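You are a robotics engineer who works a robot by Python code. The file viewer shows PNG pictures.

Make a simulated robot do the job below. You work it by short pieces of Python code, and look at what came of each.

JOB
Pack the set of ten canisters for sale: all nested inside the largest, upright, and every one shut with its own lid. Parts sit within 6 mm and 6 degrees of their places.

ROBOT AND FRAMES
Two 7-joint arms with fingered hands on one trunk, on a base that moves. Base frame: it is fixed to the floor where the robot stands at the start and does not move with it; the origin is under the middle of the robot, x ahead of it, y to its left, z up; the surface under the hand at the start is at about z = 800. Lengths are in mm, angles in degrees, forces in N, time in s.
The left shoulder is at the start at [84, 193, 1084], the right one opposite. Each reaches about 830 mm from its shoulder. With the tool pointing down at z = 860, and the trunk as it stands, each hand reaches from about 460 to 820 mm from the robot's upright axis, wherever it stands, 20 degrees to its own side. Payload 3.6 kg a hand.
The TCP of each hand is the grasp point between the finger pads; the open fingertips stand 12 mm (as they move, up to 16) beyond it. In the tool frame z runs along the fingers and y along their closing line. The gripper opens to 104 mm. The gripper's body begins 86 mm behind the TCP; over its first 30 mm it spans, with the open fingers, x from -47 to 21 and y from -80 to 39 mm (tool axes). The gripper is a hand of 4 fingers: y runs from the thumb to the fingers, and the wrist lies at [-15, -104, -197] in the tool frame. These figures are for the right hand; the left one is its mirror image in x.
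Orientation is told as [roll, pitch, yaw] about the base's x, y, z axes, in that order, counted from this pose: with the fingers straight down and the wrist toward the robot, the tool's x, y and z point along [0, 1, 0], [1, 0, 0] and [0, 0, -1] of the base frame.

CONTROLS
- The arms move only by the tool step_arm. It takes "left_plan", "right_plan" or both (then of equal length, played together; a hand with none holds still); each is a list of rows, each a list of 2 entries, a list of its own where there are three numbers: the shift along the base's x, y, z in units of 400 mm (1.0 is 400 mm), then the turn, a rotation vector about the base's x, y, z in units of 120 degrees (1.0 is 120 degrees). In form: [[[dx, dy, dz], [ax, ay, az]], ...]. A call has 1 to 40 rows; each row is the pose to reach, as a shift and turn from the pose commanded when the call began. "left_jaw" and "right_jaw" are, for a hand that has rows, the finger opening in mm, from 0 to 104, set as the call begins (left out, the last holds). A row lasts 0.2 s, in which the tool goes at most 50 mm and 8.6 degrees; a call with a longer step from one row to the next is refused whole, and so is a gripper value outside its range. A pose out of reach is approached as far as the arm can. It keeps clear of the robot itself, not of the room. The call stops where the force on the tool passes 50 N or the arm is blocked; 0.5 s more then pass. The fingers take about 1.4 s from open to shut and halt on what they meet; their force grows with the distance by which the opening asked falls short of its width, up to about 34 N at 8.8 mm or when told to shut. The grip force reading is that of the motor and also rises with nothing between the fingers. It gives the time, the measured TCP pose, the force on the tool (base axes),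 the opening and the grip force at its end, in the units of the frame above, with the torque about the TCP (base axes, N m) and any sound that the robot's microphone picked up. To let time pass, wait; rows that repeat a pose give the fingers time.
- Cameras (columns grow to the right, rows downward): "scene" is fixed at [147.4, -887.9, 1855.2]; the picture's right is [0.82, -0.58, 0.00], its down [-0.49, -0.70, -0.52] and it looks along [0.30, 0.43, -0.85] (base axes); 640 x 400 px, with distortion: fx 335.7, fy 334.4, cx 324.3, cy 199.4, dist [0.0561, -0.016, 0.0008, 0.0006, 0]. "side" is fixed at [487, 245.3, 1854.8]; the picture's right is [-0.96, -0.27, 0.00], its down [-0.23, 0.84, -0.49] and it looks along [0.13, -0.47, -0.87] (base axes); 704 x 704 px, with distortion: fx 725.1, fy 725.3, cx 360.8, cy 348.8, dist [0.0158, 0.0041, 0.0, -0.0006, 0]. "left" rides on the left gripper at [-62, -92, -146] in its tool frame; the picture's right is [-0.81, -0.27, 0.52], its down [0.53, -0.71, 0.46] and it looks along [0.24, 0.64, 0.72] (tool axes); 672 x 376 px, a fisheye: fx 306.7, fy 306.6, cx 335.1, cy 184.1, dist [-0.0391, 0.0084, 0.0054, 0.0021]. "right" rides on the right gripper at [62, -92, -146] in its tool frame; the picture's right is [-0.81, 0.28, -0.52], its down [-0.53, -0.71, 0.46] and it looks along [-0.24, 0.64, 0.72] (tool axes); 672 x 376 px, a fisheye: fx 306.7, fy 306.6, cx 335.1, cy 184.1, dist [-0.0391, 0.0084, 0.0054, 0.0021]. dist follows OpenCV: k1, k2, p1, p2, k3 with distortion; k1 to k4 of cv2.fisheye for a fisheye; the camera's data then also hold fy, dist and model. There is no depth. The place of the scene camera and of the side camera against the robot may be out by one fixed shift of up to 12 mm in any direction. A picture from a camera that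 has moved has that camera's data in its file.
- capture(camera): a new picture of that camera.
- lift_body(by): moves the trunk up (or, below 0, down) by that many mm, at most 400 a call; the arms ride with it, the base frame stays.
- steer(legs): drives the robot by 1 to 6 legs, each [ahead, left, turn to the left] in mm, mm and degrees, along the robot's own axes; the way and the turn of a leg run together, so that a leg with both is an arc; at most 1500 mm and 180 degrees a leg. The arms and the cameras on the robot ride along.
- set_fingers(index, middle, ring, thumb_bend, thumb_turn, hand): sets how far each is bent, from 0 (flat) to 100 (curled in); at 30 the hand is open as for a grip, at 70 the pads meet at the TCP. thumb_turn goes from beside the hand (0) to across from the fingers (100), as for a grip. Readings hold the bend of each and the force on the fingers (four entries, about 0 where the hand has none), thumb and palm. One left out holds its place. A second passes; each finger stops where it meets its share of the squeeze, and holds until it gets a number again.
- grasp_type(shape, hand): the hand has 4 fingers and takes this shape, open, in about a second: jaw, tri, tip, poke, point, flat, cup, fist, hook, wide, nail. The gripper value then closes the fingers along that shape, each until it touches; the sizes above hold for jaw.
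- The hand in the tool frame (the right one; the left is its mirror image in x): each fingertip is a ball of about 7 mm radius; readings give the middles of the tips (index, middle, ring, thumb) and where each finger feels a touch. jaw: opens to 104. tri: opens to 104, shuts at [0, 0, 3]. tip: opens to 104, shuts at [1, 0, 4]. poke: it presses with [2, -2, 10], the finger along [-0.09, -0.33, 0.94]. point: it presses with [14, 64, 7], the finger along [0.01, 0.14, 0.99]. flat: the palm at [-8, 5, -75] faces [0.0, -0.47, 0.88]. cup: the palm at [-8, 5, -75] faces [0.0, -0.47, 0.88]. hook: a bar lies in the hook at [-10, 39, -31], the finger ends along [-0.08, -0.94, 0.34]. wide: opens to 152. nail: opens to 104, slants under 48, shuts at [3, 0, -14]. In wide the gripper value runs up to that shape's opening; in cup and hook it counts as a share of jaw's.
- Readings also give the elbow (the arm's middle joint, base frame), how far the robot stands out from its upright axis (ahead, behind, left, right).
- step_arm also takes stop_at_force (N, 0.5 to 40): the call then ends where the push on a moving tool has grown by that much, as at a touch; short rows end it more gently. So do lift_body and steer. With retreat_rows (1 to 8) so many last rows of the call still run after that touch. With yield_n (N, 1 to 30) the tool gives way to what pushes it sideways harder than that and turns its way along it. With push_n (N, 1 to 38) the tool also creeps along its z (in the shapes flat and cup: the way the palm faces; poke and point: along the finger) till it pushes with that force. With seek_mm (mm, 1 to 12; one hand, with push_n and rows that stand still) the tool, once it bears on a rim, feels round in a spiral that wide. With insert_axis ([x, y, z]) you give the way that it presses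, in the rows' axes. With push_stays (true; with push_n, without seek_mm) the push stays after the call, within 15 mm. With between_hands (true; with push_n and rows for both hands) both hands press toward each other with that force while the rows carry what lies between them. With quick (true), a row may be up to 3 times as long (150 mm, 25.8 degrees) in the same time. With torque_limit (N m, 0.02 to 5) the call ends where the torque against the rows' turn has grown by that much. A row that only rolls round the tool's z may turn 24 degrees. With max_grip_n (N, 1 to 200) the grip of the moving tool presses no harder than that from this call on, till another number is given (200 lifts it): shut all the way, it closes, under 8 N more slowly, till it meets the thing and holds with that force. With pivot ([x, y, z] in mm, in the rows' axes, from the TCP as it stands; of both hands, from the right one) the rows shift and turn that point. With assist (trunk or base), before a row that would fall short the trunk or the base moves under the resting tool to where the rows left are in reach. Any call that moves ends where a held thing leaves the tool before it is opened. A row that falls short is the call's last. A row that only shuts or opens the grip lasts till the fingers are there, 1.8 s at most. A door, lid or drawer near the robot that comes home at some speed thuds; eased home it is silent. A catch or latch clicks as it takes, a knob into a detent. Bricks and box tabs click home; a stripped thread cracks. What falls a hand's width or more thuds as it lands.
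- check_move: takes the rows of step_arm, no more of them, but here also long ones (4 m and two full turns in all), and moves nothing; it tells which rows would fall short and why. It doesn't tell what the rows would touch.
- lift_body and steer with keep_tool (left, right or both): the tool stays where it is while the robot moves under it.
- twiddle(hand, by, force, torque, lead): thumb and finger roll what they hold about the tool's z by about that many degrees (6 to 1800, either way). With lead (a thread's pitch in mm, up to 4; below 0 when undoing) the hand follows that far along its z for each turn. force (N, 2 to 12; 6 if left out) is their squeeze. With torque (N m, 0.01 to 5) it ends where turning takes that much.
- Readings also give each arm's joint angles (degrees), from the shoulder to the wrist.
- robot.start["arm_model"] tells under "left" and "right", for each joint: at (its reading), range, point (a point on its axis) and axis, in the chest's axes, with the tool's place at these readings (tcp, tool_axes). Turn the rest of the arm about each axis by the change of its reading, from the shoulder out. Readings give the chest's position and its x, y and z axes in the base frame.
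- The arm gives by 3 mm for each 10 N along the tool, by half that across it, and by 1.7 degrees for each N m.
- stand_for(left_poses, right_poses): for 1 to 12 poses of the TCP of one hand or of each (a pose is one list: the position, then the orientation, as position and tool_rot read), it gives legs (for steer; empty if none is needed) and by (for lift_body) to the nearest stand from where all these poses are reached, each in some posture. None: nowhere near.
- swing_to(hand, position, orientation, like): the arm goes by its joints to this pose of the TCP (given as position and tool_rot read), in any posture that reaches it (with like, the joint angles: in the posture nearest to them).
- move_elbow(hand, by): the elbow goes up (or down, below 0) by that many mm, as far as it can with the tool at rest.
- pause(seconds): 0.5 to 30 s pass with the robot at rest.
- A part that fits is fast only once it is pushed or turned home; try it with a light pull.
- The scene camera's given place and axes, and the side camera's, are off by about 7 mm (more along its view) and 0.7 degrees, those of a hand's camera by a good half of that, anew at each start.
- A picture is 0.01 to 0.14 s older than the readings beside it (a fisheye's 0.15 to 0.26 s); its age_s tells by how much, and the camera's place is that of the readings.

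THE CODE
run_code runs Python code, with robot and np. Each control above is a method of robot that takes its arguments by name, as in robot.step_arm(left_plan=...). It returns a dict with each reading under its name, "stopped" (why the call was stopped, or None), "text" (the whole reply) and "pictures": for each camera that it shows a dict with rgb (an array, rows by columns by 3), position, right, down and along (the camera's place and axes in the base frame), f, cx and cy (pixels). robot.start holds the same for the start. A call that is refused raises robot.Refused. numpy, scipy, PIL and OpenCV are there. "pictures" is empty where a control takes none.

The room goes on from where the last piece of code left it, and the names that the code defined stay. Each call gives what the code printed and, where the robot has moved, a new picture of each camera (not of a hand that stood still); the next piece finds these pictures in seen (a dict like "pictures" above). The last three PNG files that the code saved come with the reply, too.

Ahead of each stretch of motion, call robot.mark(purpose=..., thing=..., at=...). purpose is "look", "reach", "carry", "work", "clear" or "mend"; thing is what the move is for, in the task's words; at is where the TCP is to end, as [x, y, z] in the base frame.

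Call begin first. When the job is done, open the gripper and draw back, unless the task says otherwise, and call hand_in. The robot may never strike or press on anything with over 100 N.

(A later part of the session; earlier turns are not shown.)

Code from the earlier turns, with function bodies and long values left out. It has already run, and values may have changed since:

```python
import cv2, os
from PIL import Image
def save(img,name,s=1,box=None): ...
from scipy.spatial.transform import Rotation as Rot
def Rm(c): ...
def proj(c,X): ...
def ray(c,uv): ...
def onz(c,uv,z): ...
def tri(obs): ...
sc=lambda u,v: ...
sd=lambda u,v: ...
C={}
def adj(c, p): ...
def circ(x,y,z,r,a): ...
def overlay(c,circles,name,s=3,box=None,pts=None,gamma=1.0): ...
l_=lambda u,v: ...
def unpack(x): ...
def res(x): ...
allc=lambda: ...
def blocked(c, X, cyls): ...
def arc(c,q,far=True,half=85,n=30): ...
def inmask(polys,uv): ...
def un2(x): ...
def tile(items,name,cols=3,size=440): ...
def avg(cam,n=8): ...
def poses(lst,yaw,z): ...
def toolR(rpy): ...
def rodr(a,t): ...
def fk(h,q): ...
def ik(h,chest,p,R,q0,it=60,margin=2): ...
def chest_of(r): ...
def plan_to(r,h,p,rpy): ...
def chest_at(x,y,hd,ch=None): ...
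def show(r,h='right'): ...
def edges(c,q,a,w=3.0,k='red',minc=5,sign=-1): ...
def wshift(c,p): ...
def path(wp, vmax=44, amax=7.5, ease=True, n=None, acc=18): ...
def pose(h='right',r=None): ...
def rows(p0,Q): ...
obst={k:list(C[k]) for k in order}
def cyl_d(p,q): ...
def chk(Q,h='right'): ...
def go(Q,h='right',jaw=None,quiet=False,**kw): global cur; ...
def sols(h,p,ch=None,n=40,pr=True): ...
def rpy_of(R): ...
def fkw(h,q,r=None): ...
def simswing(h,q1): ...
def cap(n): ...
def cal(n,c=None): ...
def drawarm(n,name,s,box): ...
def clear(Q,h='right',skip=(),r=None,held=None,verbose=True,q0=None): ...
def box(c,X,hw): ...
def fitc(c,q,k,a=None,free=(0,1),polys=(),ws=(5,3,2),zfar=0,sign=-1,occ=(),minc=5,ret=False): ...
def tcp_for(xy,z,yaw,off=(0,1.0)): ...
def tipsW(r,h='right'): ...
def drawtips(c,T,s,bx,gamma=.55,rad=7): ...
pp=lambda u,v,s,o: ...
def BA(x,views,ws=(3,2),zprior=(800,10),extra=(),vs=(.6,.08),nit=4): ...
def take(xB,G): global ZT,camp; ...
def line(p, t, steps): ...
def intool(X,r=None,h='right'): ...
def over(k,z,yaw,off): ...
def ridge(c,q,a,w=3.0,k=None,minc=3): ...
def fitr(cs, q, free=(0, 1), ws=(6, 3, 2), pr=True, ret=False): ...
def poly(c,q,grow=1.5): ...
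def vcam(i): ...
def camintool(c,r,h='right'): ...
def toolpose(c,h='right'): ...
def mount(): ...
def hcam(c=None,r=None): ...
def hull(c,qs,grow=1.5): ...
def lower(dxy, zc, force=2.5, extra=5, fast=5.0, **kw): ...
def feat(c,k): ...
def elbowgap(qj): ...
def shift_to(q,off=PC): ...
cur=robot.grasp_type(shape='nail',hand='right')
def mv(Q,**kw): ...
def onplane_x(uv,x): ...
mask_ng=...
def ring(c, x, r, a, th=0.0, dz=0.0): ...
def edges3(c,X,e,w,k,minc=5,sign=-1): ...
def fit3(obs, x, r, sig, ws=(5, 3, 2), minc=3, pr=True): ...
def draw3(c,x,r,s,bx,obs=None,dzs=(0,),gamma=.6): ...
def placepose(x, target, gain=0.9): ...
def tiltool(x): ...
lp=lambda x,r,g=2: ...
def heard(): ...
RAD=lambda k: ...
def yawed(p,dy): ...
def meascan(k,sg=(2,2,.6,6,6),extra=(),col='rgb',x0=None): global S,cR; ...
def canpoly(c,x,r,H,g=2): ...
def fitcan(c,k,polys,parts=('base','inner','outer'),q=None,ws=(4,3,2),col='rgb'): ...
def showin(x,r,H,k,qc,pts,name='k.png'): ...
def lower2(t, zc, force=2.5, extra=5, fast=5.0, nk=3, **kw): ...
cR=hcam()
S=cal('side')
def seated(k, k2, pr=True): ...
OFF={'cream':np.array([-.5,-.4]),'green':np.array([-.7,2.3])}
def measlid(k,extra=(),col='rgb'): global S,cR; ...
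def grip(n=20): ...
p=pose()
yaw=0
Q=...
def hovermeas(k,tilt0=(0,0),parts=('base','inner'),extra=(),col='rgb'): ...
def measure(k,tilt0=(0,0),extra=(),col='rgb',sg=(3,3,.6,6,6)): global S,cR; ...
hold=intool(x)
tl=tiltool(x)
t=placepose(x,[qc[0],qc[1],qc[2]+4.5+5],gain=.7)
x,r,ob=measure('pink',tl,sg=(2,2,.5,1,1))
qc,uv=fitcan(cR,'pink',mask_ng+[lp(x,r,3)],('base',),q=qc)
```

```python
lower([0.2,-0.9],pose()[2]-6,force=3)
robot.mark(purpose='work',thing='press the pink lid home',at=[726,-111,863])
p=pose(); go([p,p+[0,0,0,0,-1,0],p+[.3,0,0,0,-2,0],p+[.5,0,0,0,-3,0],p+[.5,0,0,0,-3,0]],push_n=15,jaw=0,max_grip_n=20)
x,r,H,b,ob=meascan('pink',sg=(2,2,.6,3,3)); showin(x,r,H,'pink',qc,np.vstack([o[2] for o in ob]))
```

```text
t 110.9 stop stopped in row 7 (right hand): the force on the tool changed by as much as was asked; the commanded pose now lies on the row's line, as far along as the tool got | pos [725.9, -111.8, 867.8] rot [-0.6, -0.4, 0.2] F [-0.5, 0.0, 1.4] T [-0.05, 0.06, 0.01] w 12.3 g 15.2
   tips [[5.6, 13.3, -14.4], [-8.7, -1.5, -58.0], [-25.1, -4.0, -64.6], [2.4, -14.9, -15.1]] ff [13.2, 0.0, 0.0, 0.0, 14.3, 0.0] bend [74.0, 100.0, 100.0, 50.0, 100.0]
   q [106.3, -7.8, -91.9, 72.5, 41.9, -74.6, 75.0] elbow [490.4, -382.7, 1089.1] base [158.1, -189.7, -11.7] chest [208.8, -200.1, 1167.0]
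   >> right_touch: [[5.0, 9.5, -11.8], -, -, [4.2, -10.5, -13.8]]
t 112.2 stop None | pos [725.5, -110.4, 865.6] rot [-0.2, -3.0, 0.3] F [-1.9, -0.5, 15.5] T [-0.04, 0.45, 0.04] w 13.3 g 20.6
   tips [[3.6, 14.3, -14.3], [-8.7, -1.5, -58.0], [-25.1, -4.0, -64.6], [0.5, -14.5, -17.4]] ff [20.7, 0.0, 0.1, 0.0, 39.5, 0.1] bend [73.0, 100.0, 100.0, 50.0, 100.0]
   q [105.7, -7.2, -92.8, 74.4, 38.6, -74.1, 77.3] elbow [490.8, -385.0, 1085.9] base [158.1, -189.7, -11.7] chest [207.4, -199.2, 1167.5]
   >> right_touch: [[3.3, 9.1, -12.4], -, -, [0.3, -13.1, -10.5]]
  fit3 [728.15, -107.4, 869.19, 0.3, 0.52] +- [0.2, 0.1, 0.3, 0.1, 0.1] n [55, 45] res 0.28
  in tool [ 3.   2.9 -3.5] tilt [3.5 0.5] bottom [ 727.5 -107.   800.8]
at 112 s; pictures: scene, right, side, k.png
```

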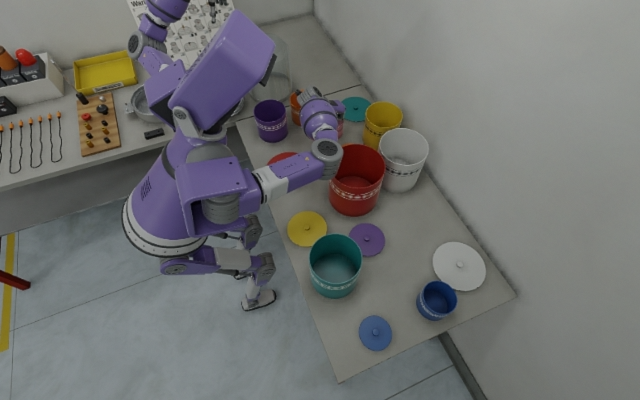

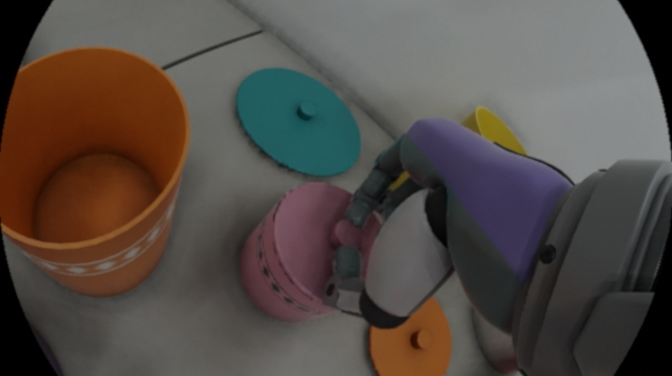

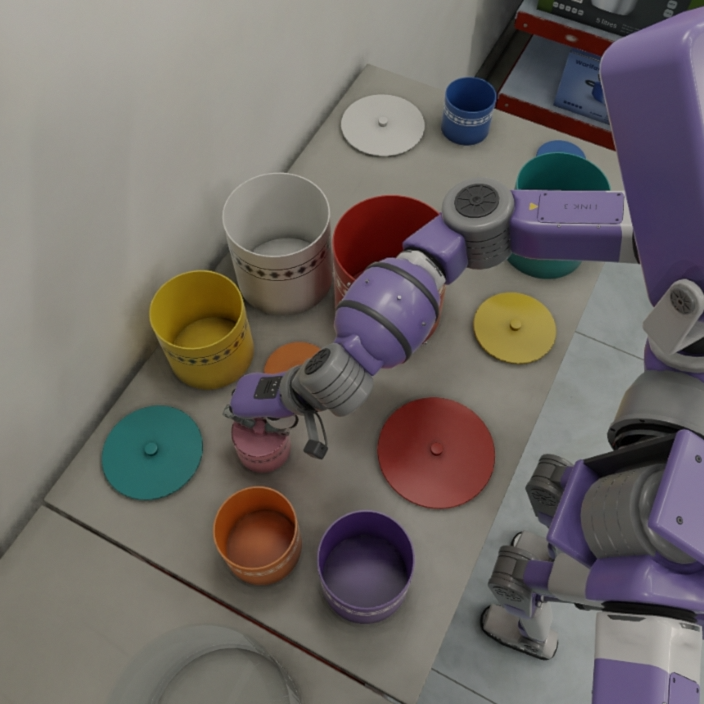

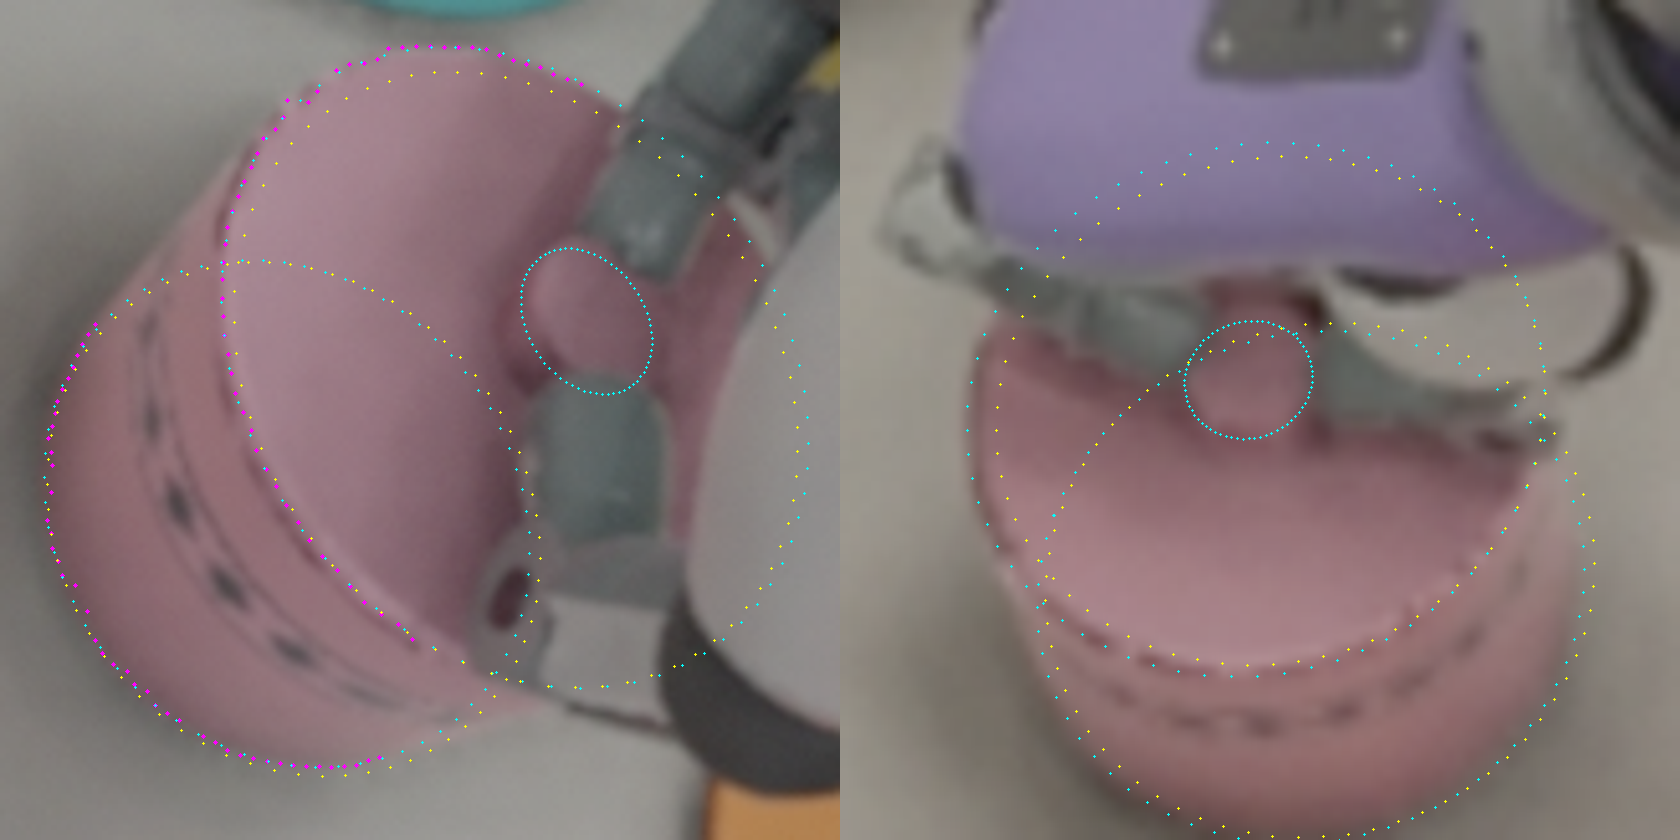

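```python
x,r,ob=measure('pink',(2,0),sg=(3,3,.6,4,4))
qc2,uv=fitcan(cR,'pink',mask_ng+[lp(x,r,3)],('base',),q=qc); print('lid-can',x[:2]-qc2[:2],x[2]-qc2[2])
Sa=cal('side',avg('side',6)); Ra=avg('right',6)
Image.fromarray(np.hstack([overlay(dict(cR,rgb=Ra['rgb']),[],None,6,(235,175,385,325),gamma=.8),overlay(Sa,[],None,12,(222,400,297,475),gamma=.8)])).save('k.png')
```

```text
fit3 [726.41, -107.05, 872.1, 2.14, 3.47] +- [0.4, 0.1, 0.6, 0.5, 0.3] n [56] res 0.20
  in tool [ 3.3  1.3 -6.5] tilt [6.4 2.4]
  can pink [726.83, -106.42, 869.66] n [36] res [0.06]
lid-can [-0.4 -0.6] 2.4446016360900558
at 112 s; pictures: k.png
```

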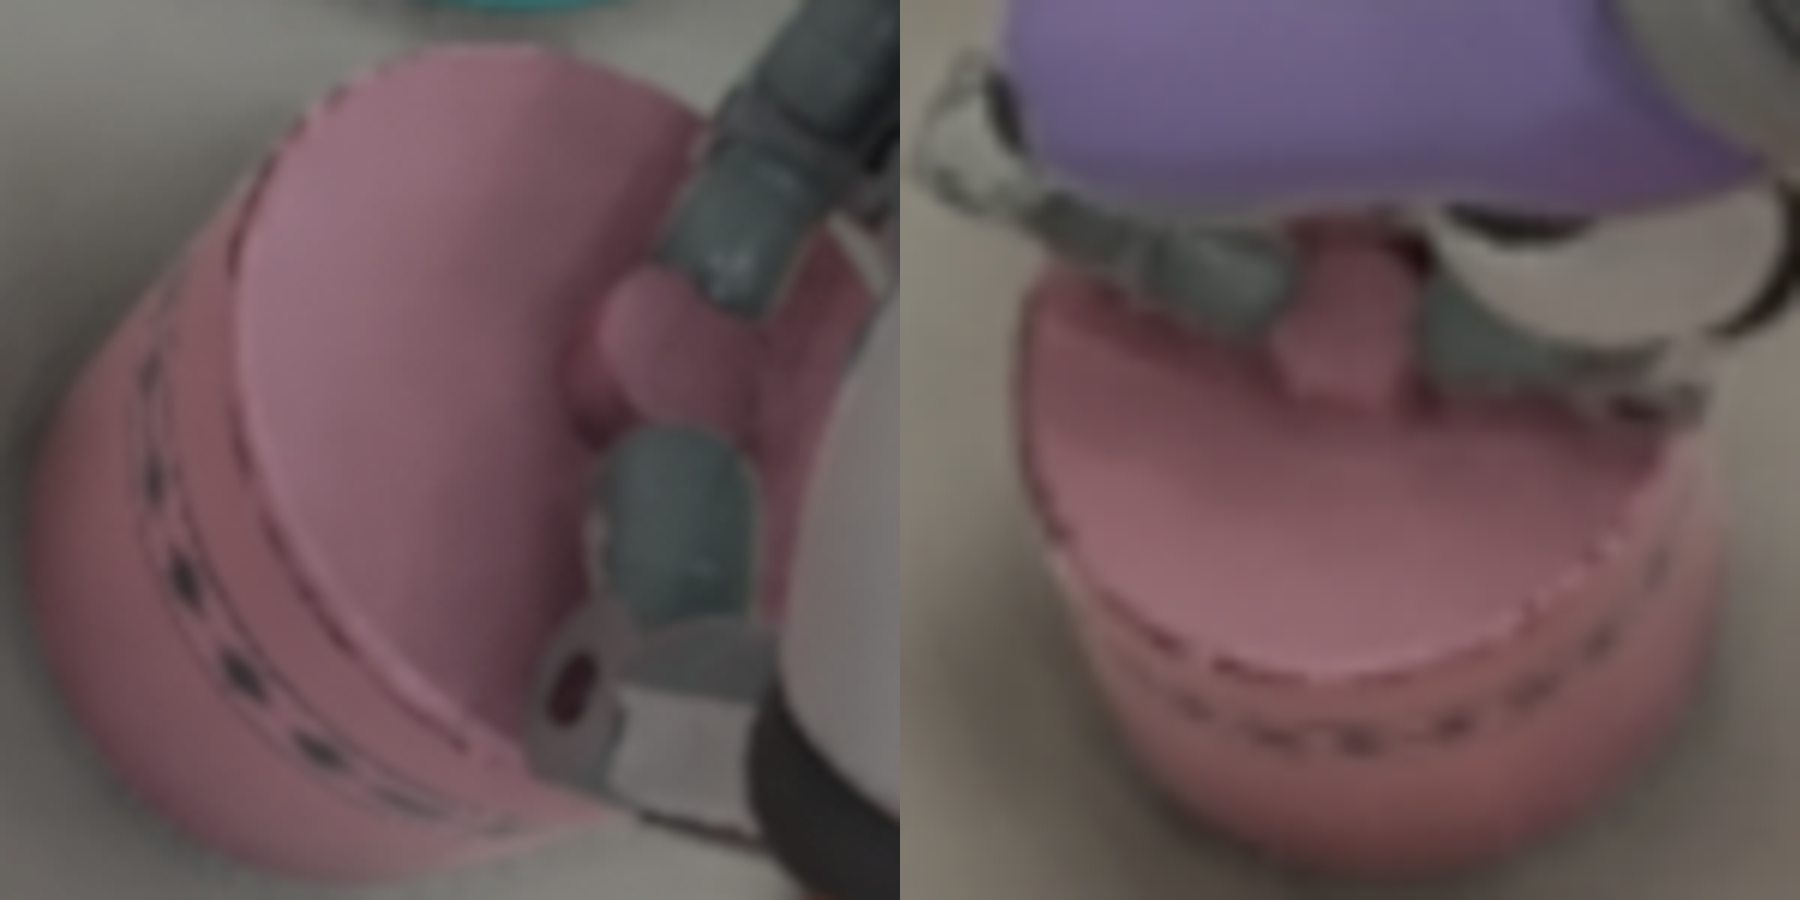

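```python
def unwrap(c,q,r,a0,a1,z0,z1,s=12):
    a=np.radians(np.linspace(a0,a1,1400)); z=np.arange(z1,z0,-1/s); A,Z=np.meshgrid(a,z)
    X=np.c_[q[0]+r*np.cos(A.ravel()),q[1]+r*np.sin(A.ravel()),Z.ravel()]; uv=proj(c,X).astype(np.float32)
    im=cv2.remap(c['rgb'],uv[:,0].reshape(A.shape),uv[:,1].reshape(A.shape),cv2.INTER_CUBIC); im=(255*(im/255.)**.7).astype(np.uint8)
    for d in range(int(a0),int(a1)+1,10):
        u=int((d-a0)/(a1-a0)*1399)
        for zz in(0,2.3,4.6): cv2.circle(im,(u,int((z1-q[2]-zz)*s)),1,(0,255,255),-1)
        if d%30==0: cv2.putText(im,str(d),(u,15),0,.5,(255,255,0),1)
    return im
qs,_=fitcan(Sa,'pink',[],('base',),q=qc2,ws=(2,2),col='pink')
Image.fromarray(np.vstack([unwrap(dict(cR,rgb=Ra['rgb']),qc2,41,40,240,848,880),unwrap(Sa,[728.2,-106.8,869.66],41,30,230,848,880)])).save('k.png')
print(qc2, np.degrees(np.arctan2(*(cR['position'][:2]-qc2[:2])[::-1])),np.degrees(np.arctan2(*(S['position'][:2]-qc2[:2])[::-1])))
```

```text
can pink [728.68, -107.63, 869.66] n [40] res [0.01]
[ 726.8 -106.4  869.7] 148.25937307728424 124.15437622393982
at 112 s; pictures: k.png
```

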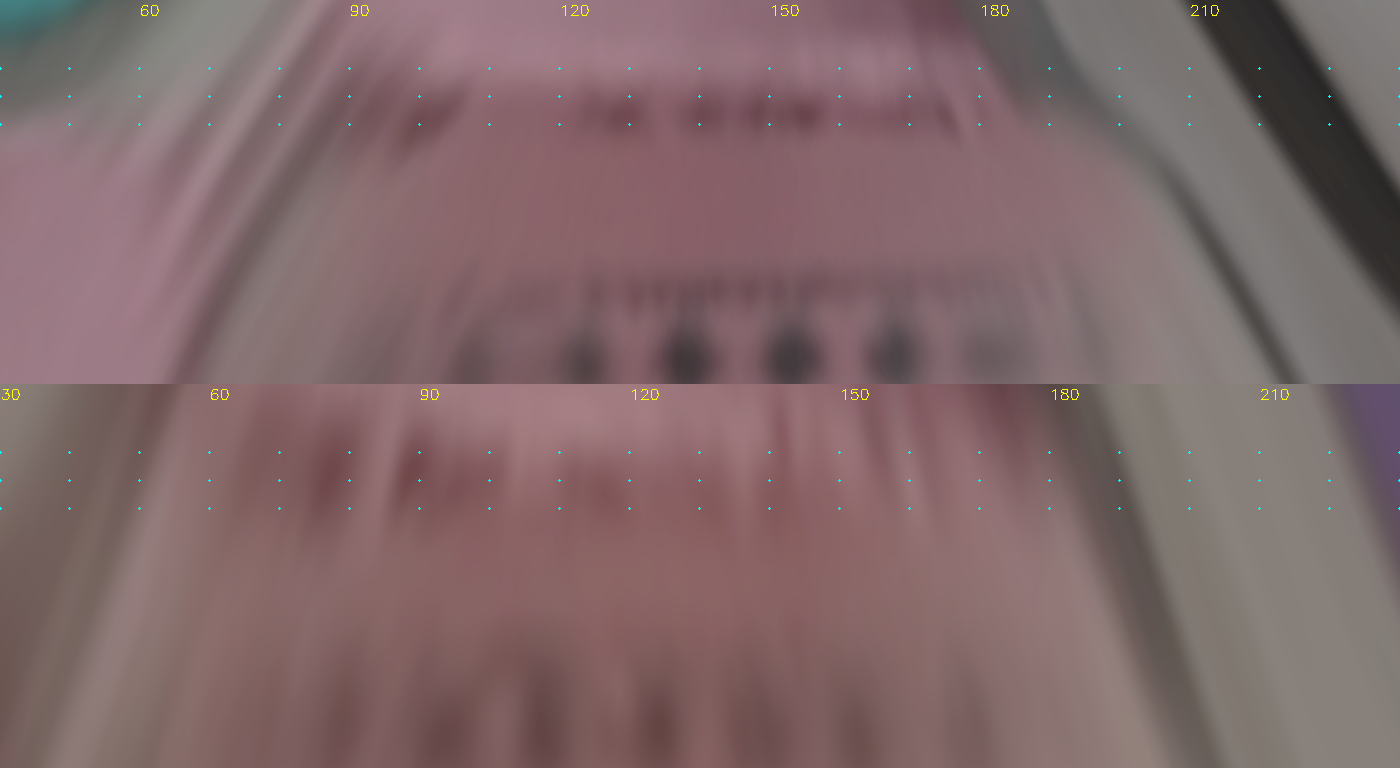

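```python
p=pose(); go([p+[-.1,0,0,0,1,0],p+[-.3,0,0,0,2,0]]+[p+[-.3,0,0,0,2,0]]*3,push_n=24)
cR=hcam(); S=cal('side')
Image.fromarray(np.hstack([overlay(cR,[],None,6,(235,175,385,325),gamma=.8),overlay(S,[],None,12,(222,400,297,475),gamma=.8)])).save('k.png')
```

```text
t 113.5 stop None | pos [727.2, -111.9, 862.5] rot [0.1, -2.0, 0.0] F [-4.2, -4.4, 23.4] T [0.09, 0.05, -0.04] w 14.0 g 19.7
   tips [[3.7, 13.0, -13.4], [-8.7, -1.5, -58.0], [-25.1, -4.0, -64.6], [2.4, -15.3, -15.8]] ff [31.9, 0.0, 0.1, 0.1, 45.4, 0.0] bend [74.0, 100.0, 100.0, 50.0, 100.0]
   q [105.2, -7.5, -92.3, 73.0, 39.4, -73.7, 76.4] elbow [489.3, -382.8, 1084.3] base [158.1, -189.8, -11.7] chest [205.8, -199.5, 1167.0]
   >> left_mean force: [0.09, 0.28, 0.01]
   >> right_mean force: [-4.24, -3.72, 21.84]
   >> right_touch: [[5.9, 11.4, -9.9], -, -, [3.1, -12.2, -9.8]]
   >> heard: snap
at 113 s; pictures: scene, right, side, k.png
```

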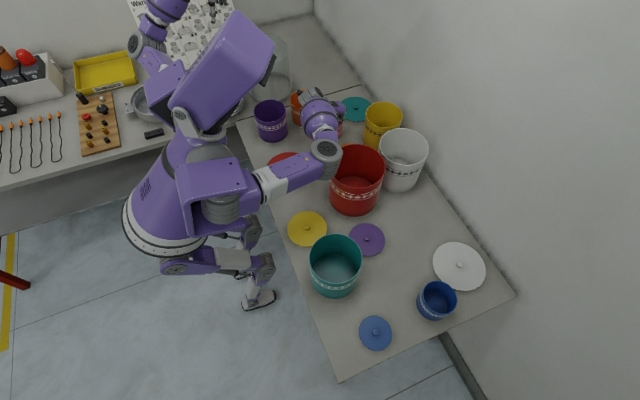

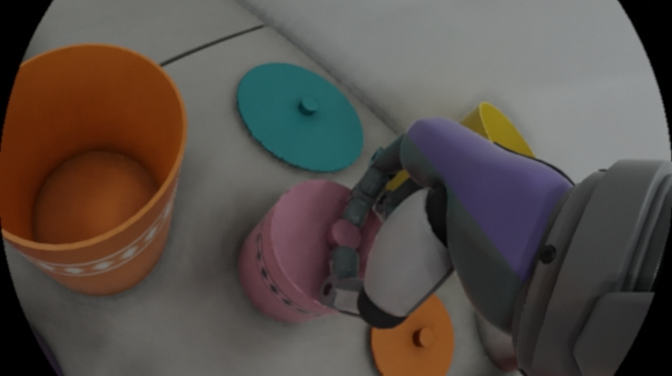

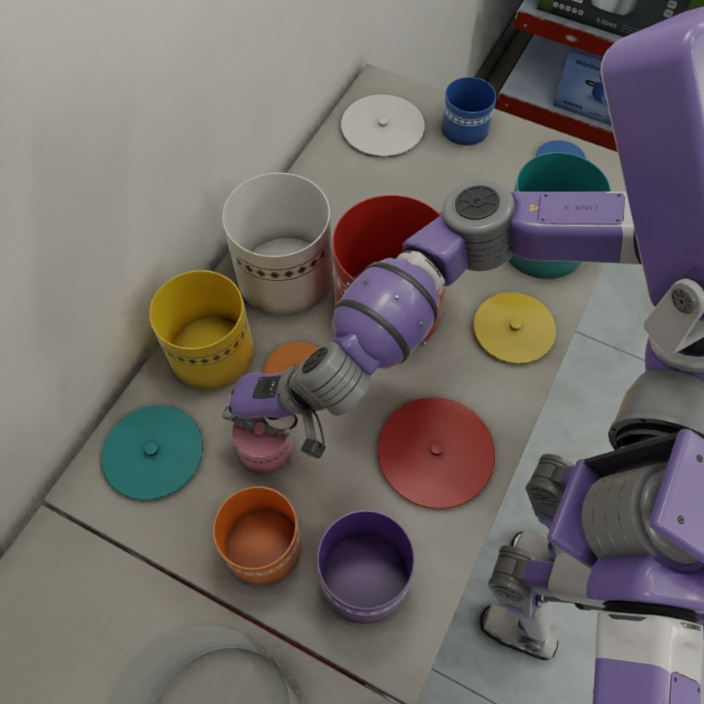

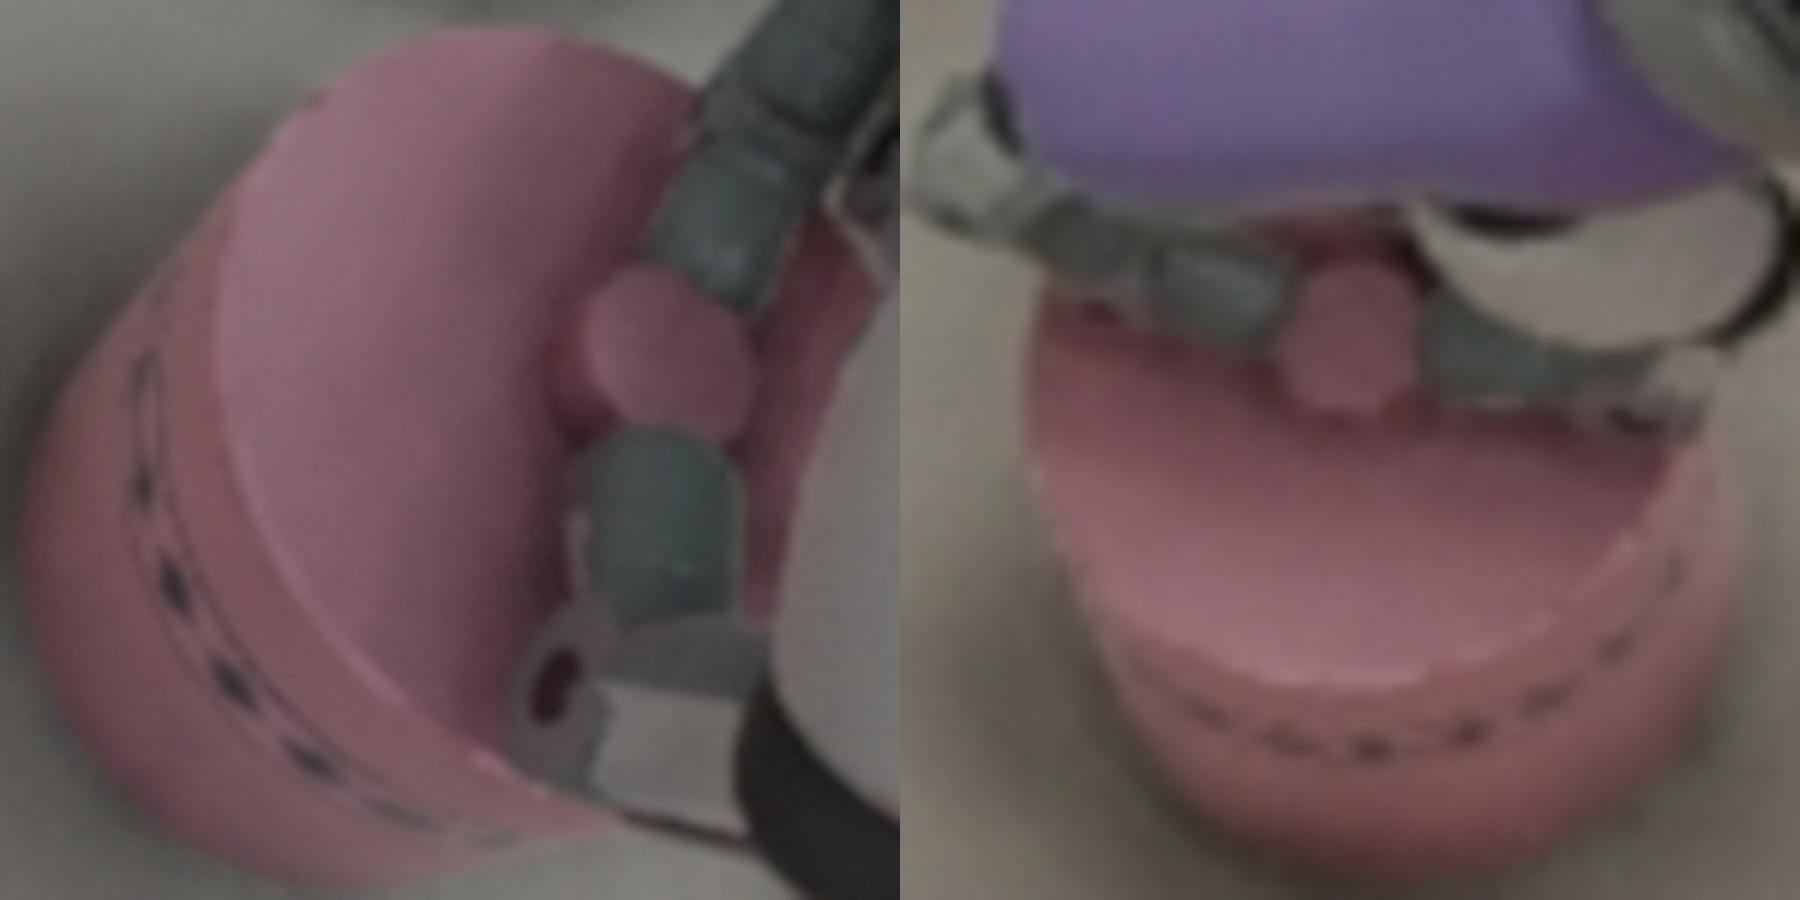

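```python
robot.mark(purpose='carry',thing='shut pink canister, into the blue one',at=[563,-858,868])
p=pose(); mv([p+[0,0,z,0,0,0] for z in(7,14,21,28,32,32,32)])
hold=np.array([3.3,.5,-6.5])
x,r,H,b,ob=meascan('pink'); showin(x,r,H,'pink',qc,np.vstack([o[2] for o in ob]))
del obst['pink']
p=pose(); o=p[3:]; o2=yawed(p,-25)
t=np.r_[C['blue'][0]-1.5,C['blue'][1]-3,C['blue'][2]+H-6.5+24,o2]
Q=path([p,[724,-125,1020,*o],[705,-260,1083,*yawed(p,-3)],[650,-540,1083,*yawed(p,-12)],[580,-800,1040,*yawed(p,-22)],t],acc=10)
clear(Q,held=(42,63)); chk(Q); clear(np.vstack([Q,[t-[0,0,100,0,0,0]]]),skip=['blue'])
```

```text
t 115.3 stop None | pos [725.7, -110.6, 883.4] rot [-0.2, -1.5, 0.1] F [1.1, 1.4, -1.1] T [-0.03, 0.0, 0.02] w 11.9 g 19.8
   tips [[4.5, 13.3, -12.5], [-8.9, -1.7, -58.7], [-25.1, -4.0, -64.6], [2.1, -14.8, -14.7]] ff [16.4, 0.0, 0.0, 0.1, 16.4, 0.1] bend [74.0, 100.0, 100.0, 50.0, 100.0]
   q [106.8, -7.4, -90.3, 74.2, 41.1, -76.2, 75.0] elbow [491.9, -385.6, 1092.7] base [158.1, -189.7, -11.7] chest [207.8, -199.3, 1167.7]
   >> left_mean force: [0.12, 0.18, -0.14]
   >> right_mean force: [-0.04, -0.32, -1.55]
   >> right_touch: [[6.3, 9.5, -11.0], -, -, [5.5, -9.5, -11.9]]
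  fit3 [724.86, -105.16, 890.54, -0.13, 0.94] +- [0.2, 0.1, 0.3, 0.1, 0.1] n [53, 50] res 0.10
  in tool [ 5.4 -0.6 -7.2] tilt [2.4 0.1] bottom [ 723.7 -105.3  822.1]
rows 26 ikerr 0.1 {'hand': (74, 'yellow', 0), 'fore': (46, 'red', 0), 'upper': (98, 'red', 0), 'held': (23, 'blue', 25)} q [102.  81. -68.  75.  81. -56.   7.] elbow [ 194. -704. 1147.]
check: every row is in reach
rows 27 ikerr 0.1 {'fore': (46, 'red', 0), 'upper': (98, 'red', 0), 'hand': (74, 'yellow', 0)} q [ 92.  79. -74.  72.  83. -40.   8.] elbow [ 201. -703. 1126.]
at 116 s; pictures: scene, right, side, k.png
```

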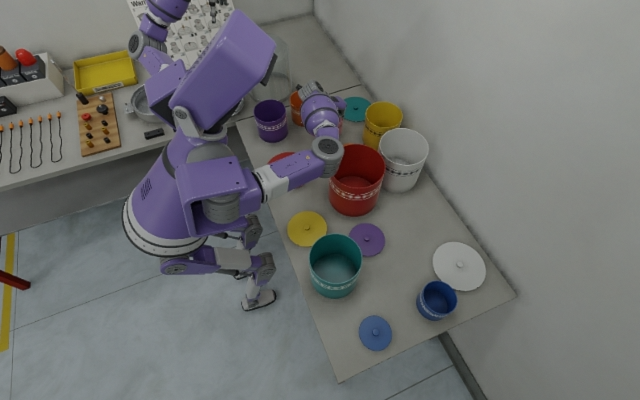

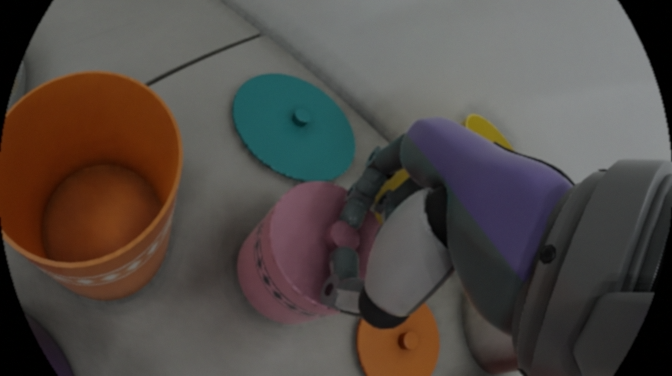

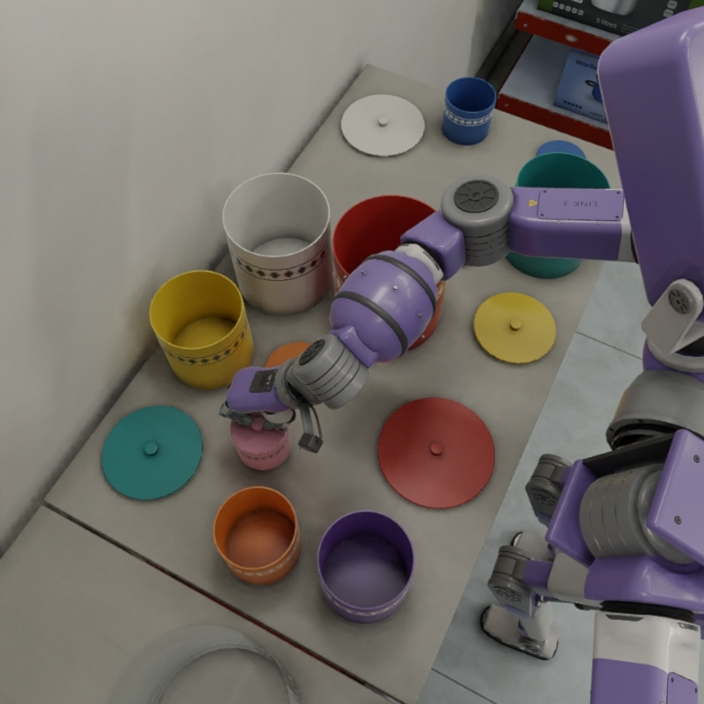

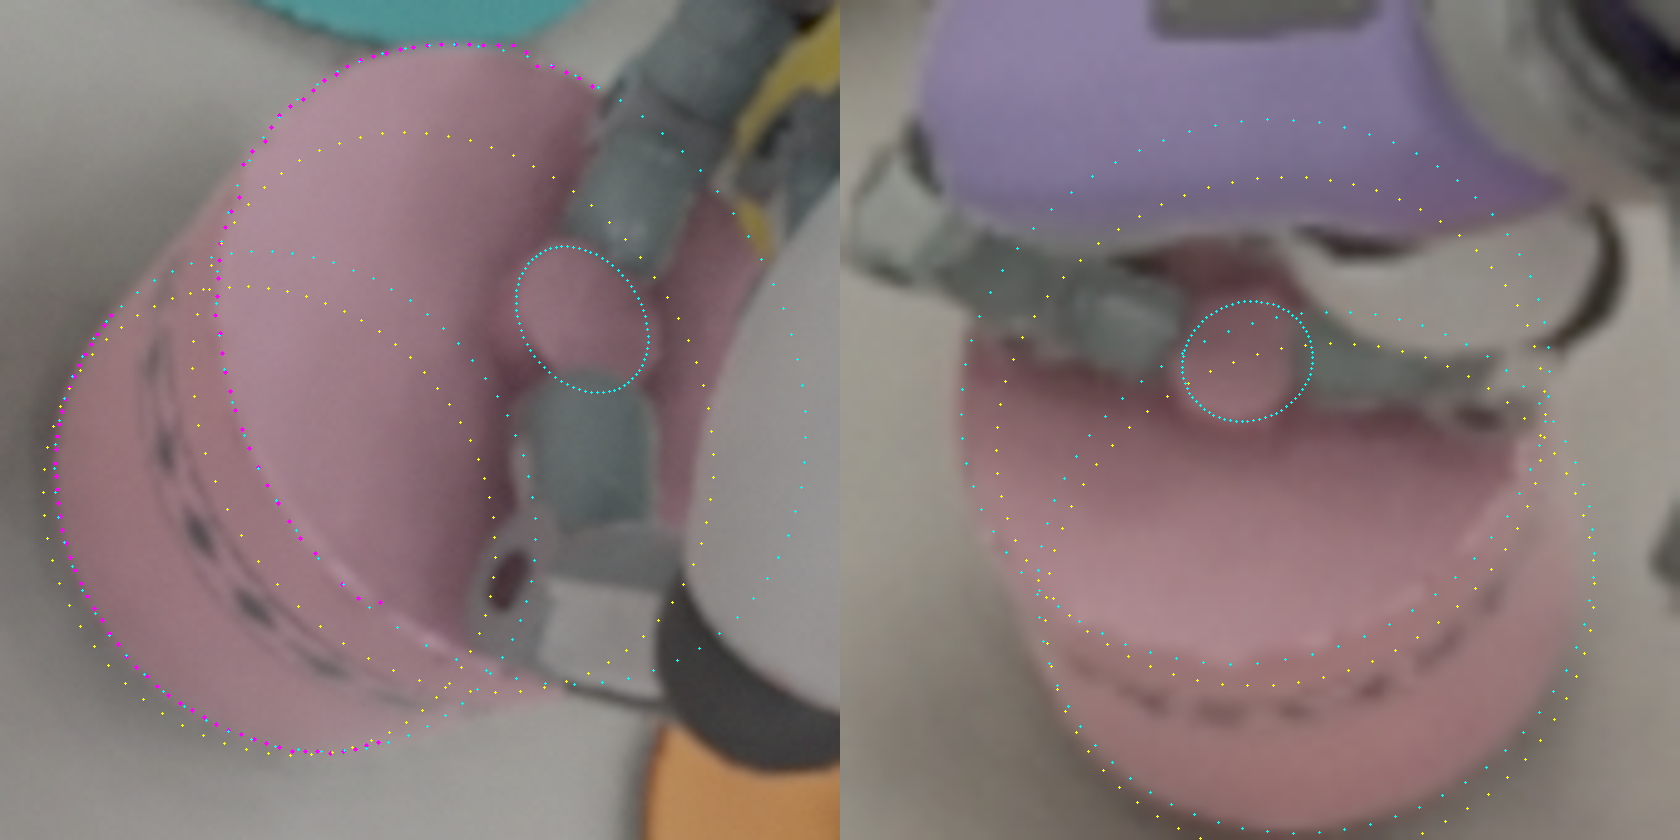

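```python
hold=intool(x); yaw_prev=pose()[5]
mv(Q)
def inmeas(k,k2,parts=('base','inner'),extra=(),col='rgb',col2='rgb'):
    x,r,H,b,ob=meascan(k,extra=extra,col=col); pl=mask_ng+[canpoly(cR,x,r,H)]+list(extra)
    qc,uv=fitcan(cR,k2,pl,parts,col=col2,ws=(6,4,3,2))
    for pt in parts: fitcan(cR,k2,pl,(pt,),q=qc,ws=(2,),col=col2)
    showin(x,r,H,k2,qc,np.vstack([uv]+[o[2] for o in ob])); print('  bottom-can',b[:2]-qc[:2],'gap',round(b[2]-qc[2],1)); return x,H,qc
x,H,qc=inmeas('pink','blue')
```

```text
t 121.1 stop None | pos [561.8, -858.1, 972.8] rot [-0.2, -1.3, -25.0] F [0.3, 0.4, -1.3] T [-0.03, -0.01, -0.02] w 10.9 g 19.3
   tips [[6.6, 12.3, -13.2], [-8.9, -1.7, -58.7], [-25.1, -4.0, -64.6], [4.7, -14.7, -15.6]] ff [15.6, 0.0, 0.0, 0.0, 16.1, 0.1] bend [74.0, 100.0, 100.0, 50.0, 100.0]
   q [98.9, 81.0, -64.8, 75.1, 80.6, -56.6, 7.4] elbow [194.7, -705.0, 1148.0] base [158.1, -189.7, -11.7] chest [205.6, -199.3, 1170.4]
   >> right_touch: [[6.3, 8.7, -9.9], -, -, [6.4, -10.1, -12.3]]
  fit3 [563.92, -851.0, 979.92, 0.61, 1.68] +- [0.1, 0.1, 0.2, 0.1, 0.1] n [50, 50] res 0.11
  in tool [ 7.3 -0.9 -7.2] tilt [3.1 0. ] bottom [ 561.9 -850.3  911.5]
  can blue [564.24, -853.65, 886.6] n [36, 35] res [-0.22, 0.25]
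  can blue [564.08, -853.42, 886.6] n [37] res [0.01]
  can blue [564.34, -853.85, 886.6] n [35] res [0.02]
  bottom-can [-2.3  3.4] gap 25.0
at 121 s; pictures: scene, right, side, k.png
```

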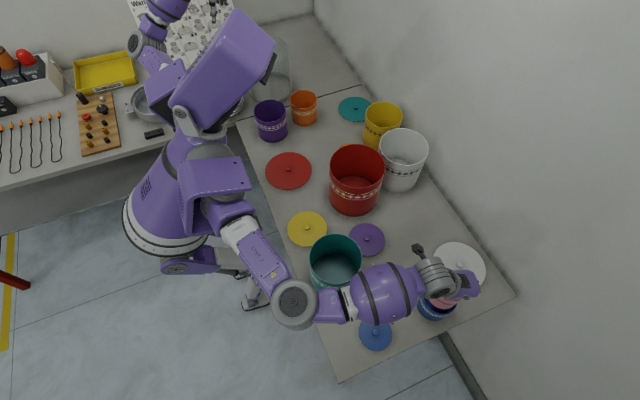

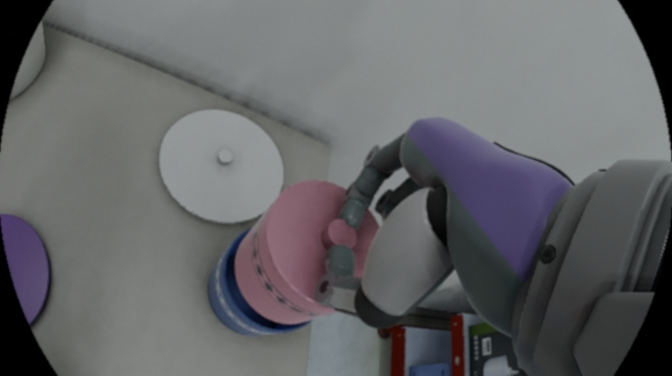

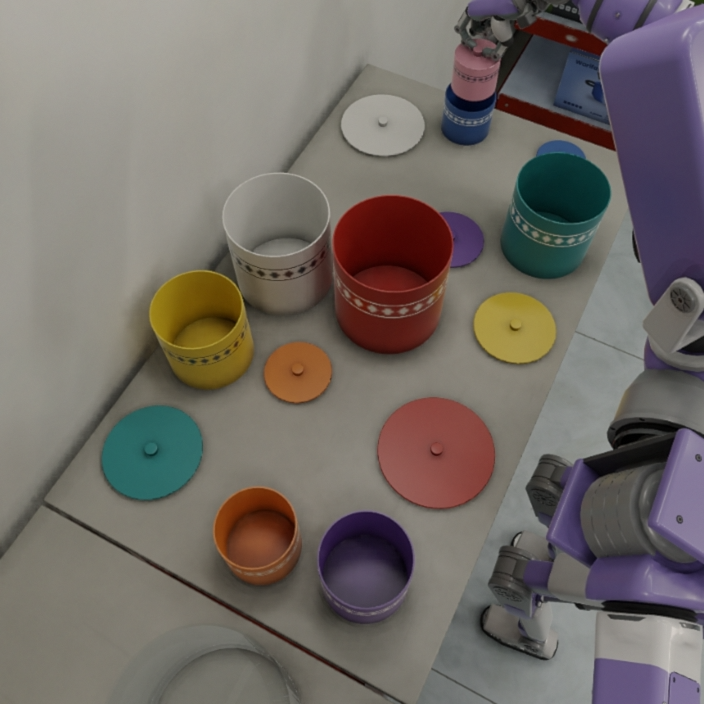

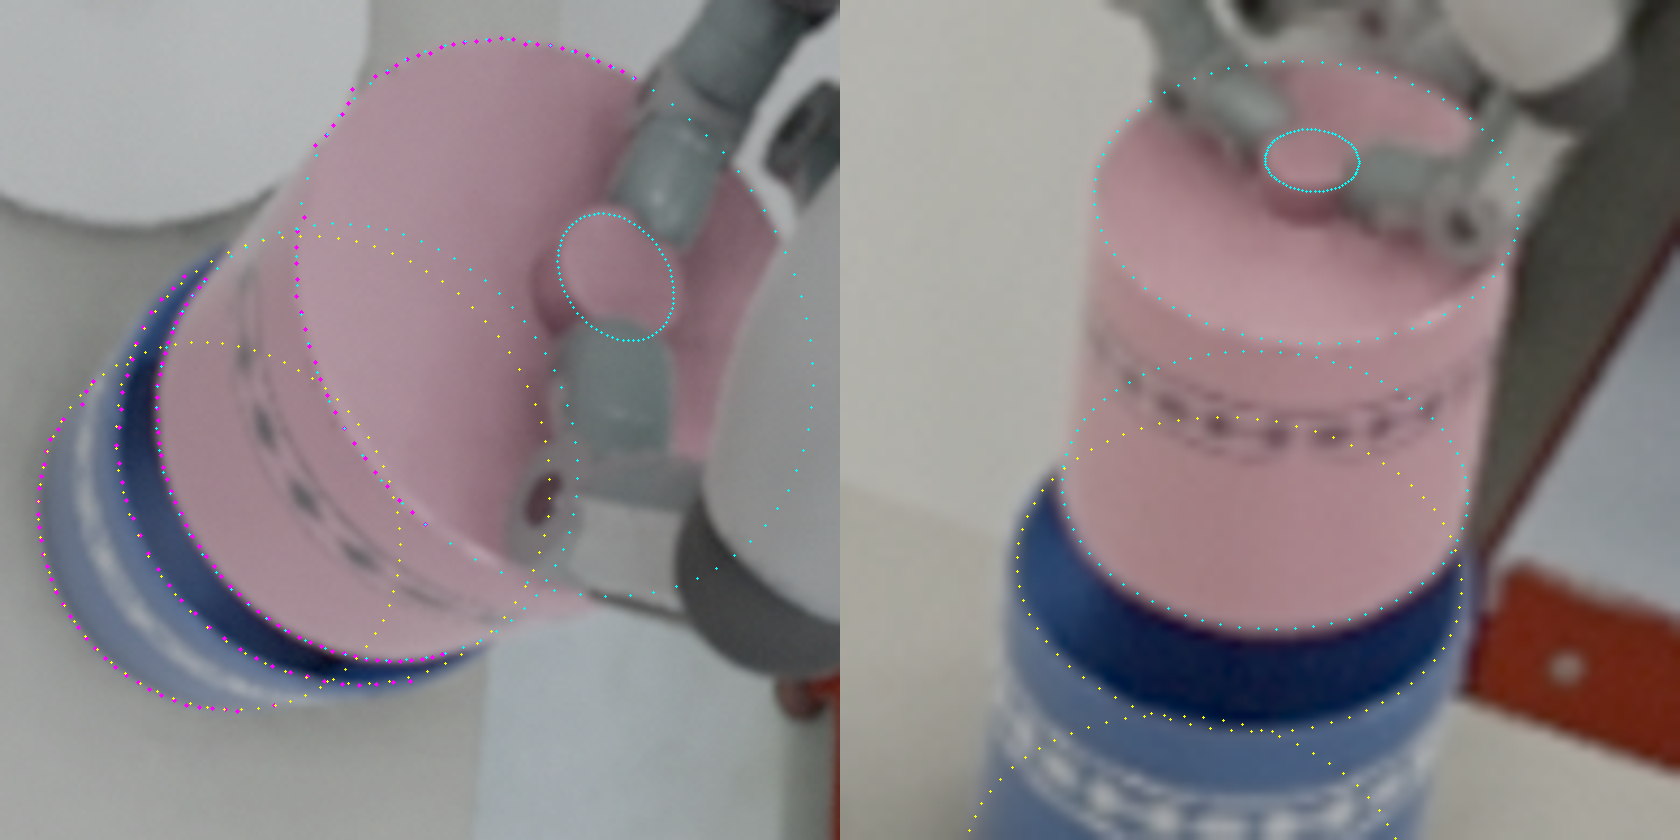

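```python
def rot2(v,d): c,s=np.cos(np.radians(d)),np.sin(np.radians(d)); return np.array([c*v[0]-s*v[1],s*v[0]+c*v[1]])
for k in OFF: OFF[k]=rot2(OFF[k],-25)
hold=intool(x)
t=placepose(x,[qc[0],qc[1]-0.8,ZT+2.3+H]); print(t)
lower2(t,t[2]+1,force=2.5,extra=6)
print('lid top now',pose()[2]-hold[2],'seated',ZT+2.3+H)
def inside(k,k2,qc,col='rgb'):
    global cR,S
    cR=hcam(); S=cal('side'); p=pose(); x0=np.r_[p[:3]+toolR(p[3:])@hold,0,0]
    x,ob=fit3([(cR,col,mask_ng,arc(cR,x0,True,95,60),0,0)],x0,RAD(k),[1.5,1.5,.01,.01,.01],ws=(3,2))
    qc,uv=fitcan(cR,k2,mask_ng,('base',),q=qc,col=col); print('  offset',x[:2]-qc[:2],'by grip',x0[:2]-qc[:2]); showin(x,RAD(k),0,k2,qc,np.vstack([uv,ob[0][2]])); return x,qc
x,qc=inside('pink','blue',qc)
```

```text
[ 562.3 -861.6  867.2   -0.1   -2.9  -25. ]
t 127.4 stop stopped in row 29 (right hand): the force on the tool changed by as much as was asked; the commanded pose now lies on the row's line, as far along as the tool got | pos [563.0, -861.5, 868.3] rot [0.1, -3.0, -24.9] F [0.0, 0.0, -1.1] T [0.04, 0.0, -0.02] w 11.1 g 19.5
   tips [[3.3, 11.6, -14.1], [-8.9, -1.7, -58.7], [-25.1, -4.0, -64.6], [4.1, -13.2, -14.7]] ff [16.4, 0.0, 0.1, 0.0, 17.6, 0.0] bend [74.0, 100.0, 100.0, 50.0, 100.0]
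   q [85.7, 78.8, -68.6, 71.2, 83.2, -37.8, 7.1] elbow [199.3, -702.3, 1122.2] base [158.1, -189.7, -11.7] chest [205.5, -199.2, 1170.4]
   >> right_touch: [[4.8, 8.3, -10.7], -, -, [5.3, -10.5, -12.9]]
lid top now 875.4670581159166 seated 874.2581216819929
  fit3 [565.37, -856.31, 875.42, -0.0, -0.0] +- [0.1, 0.2, 0.0, 0.0, 0.0] n [19] res 0.09
  can blue [564.79, -853.72, 886.6] n [40] res [0.01]
  offset [ 0.6 -2.6] by grip [ 0.1 -0.6]
at 127 s; pictures: scene, right, side, k.png
```

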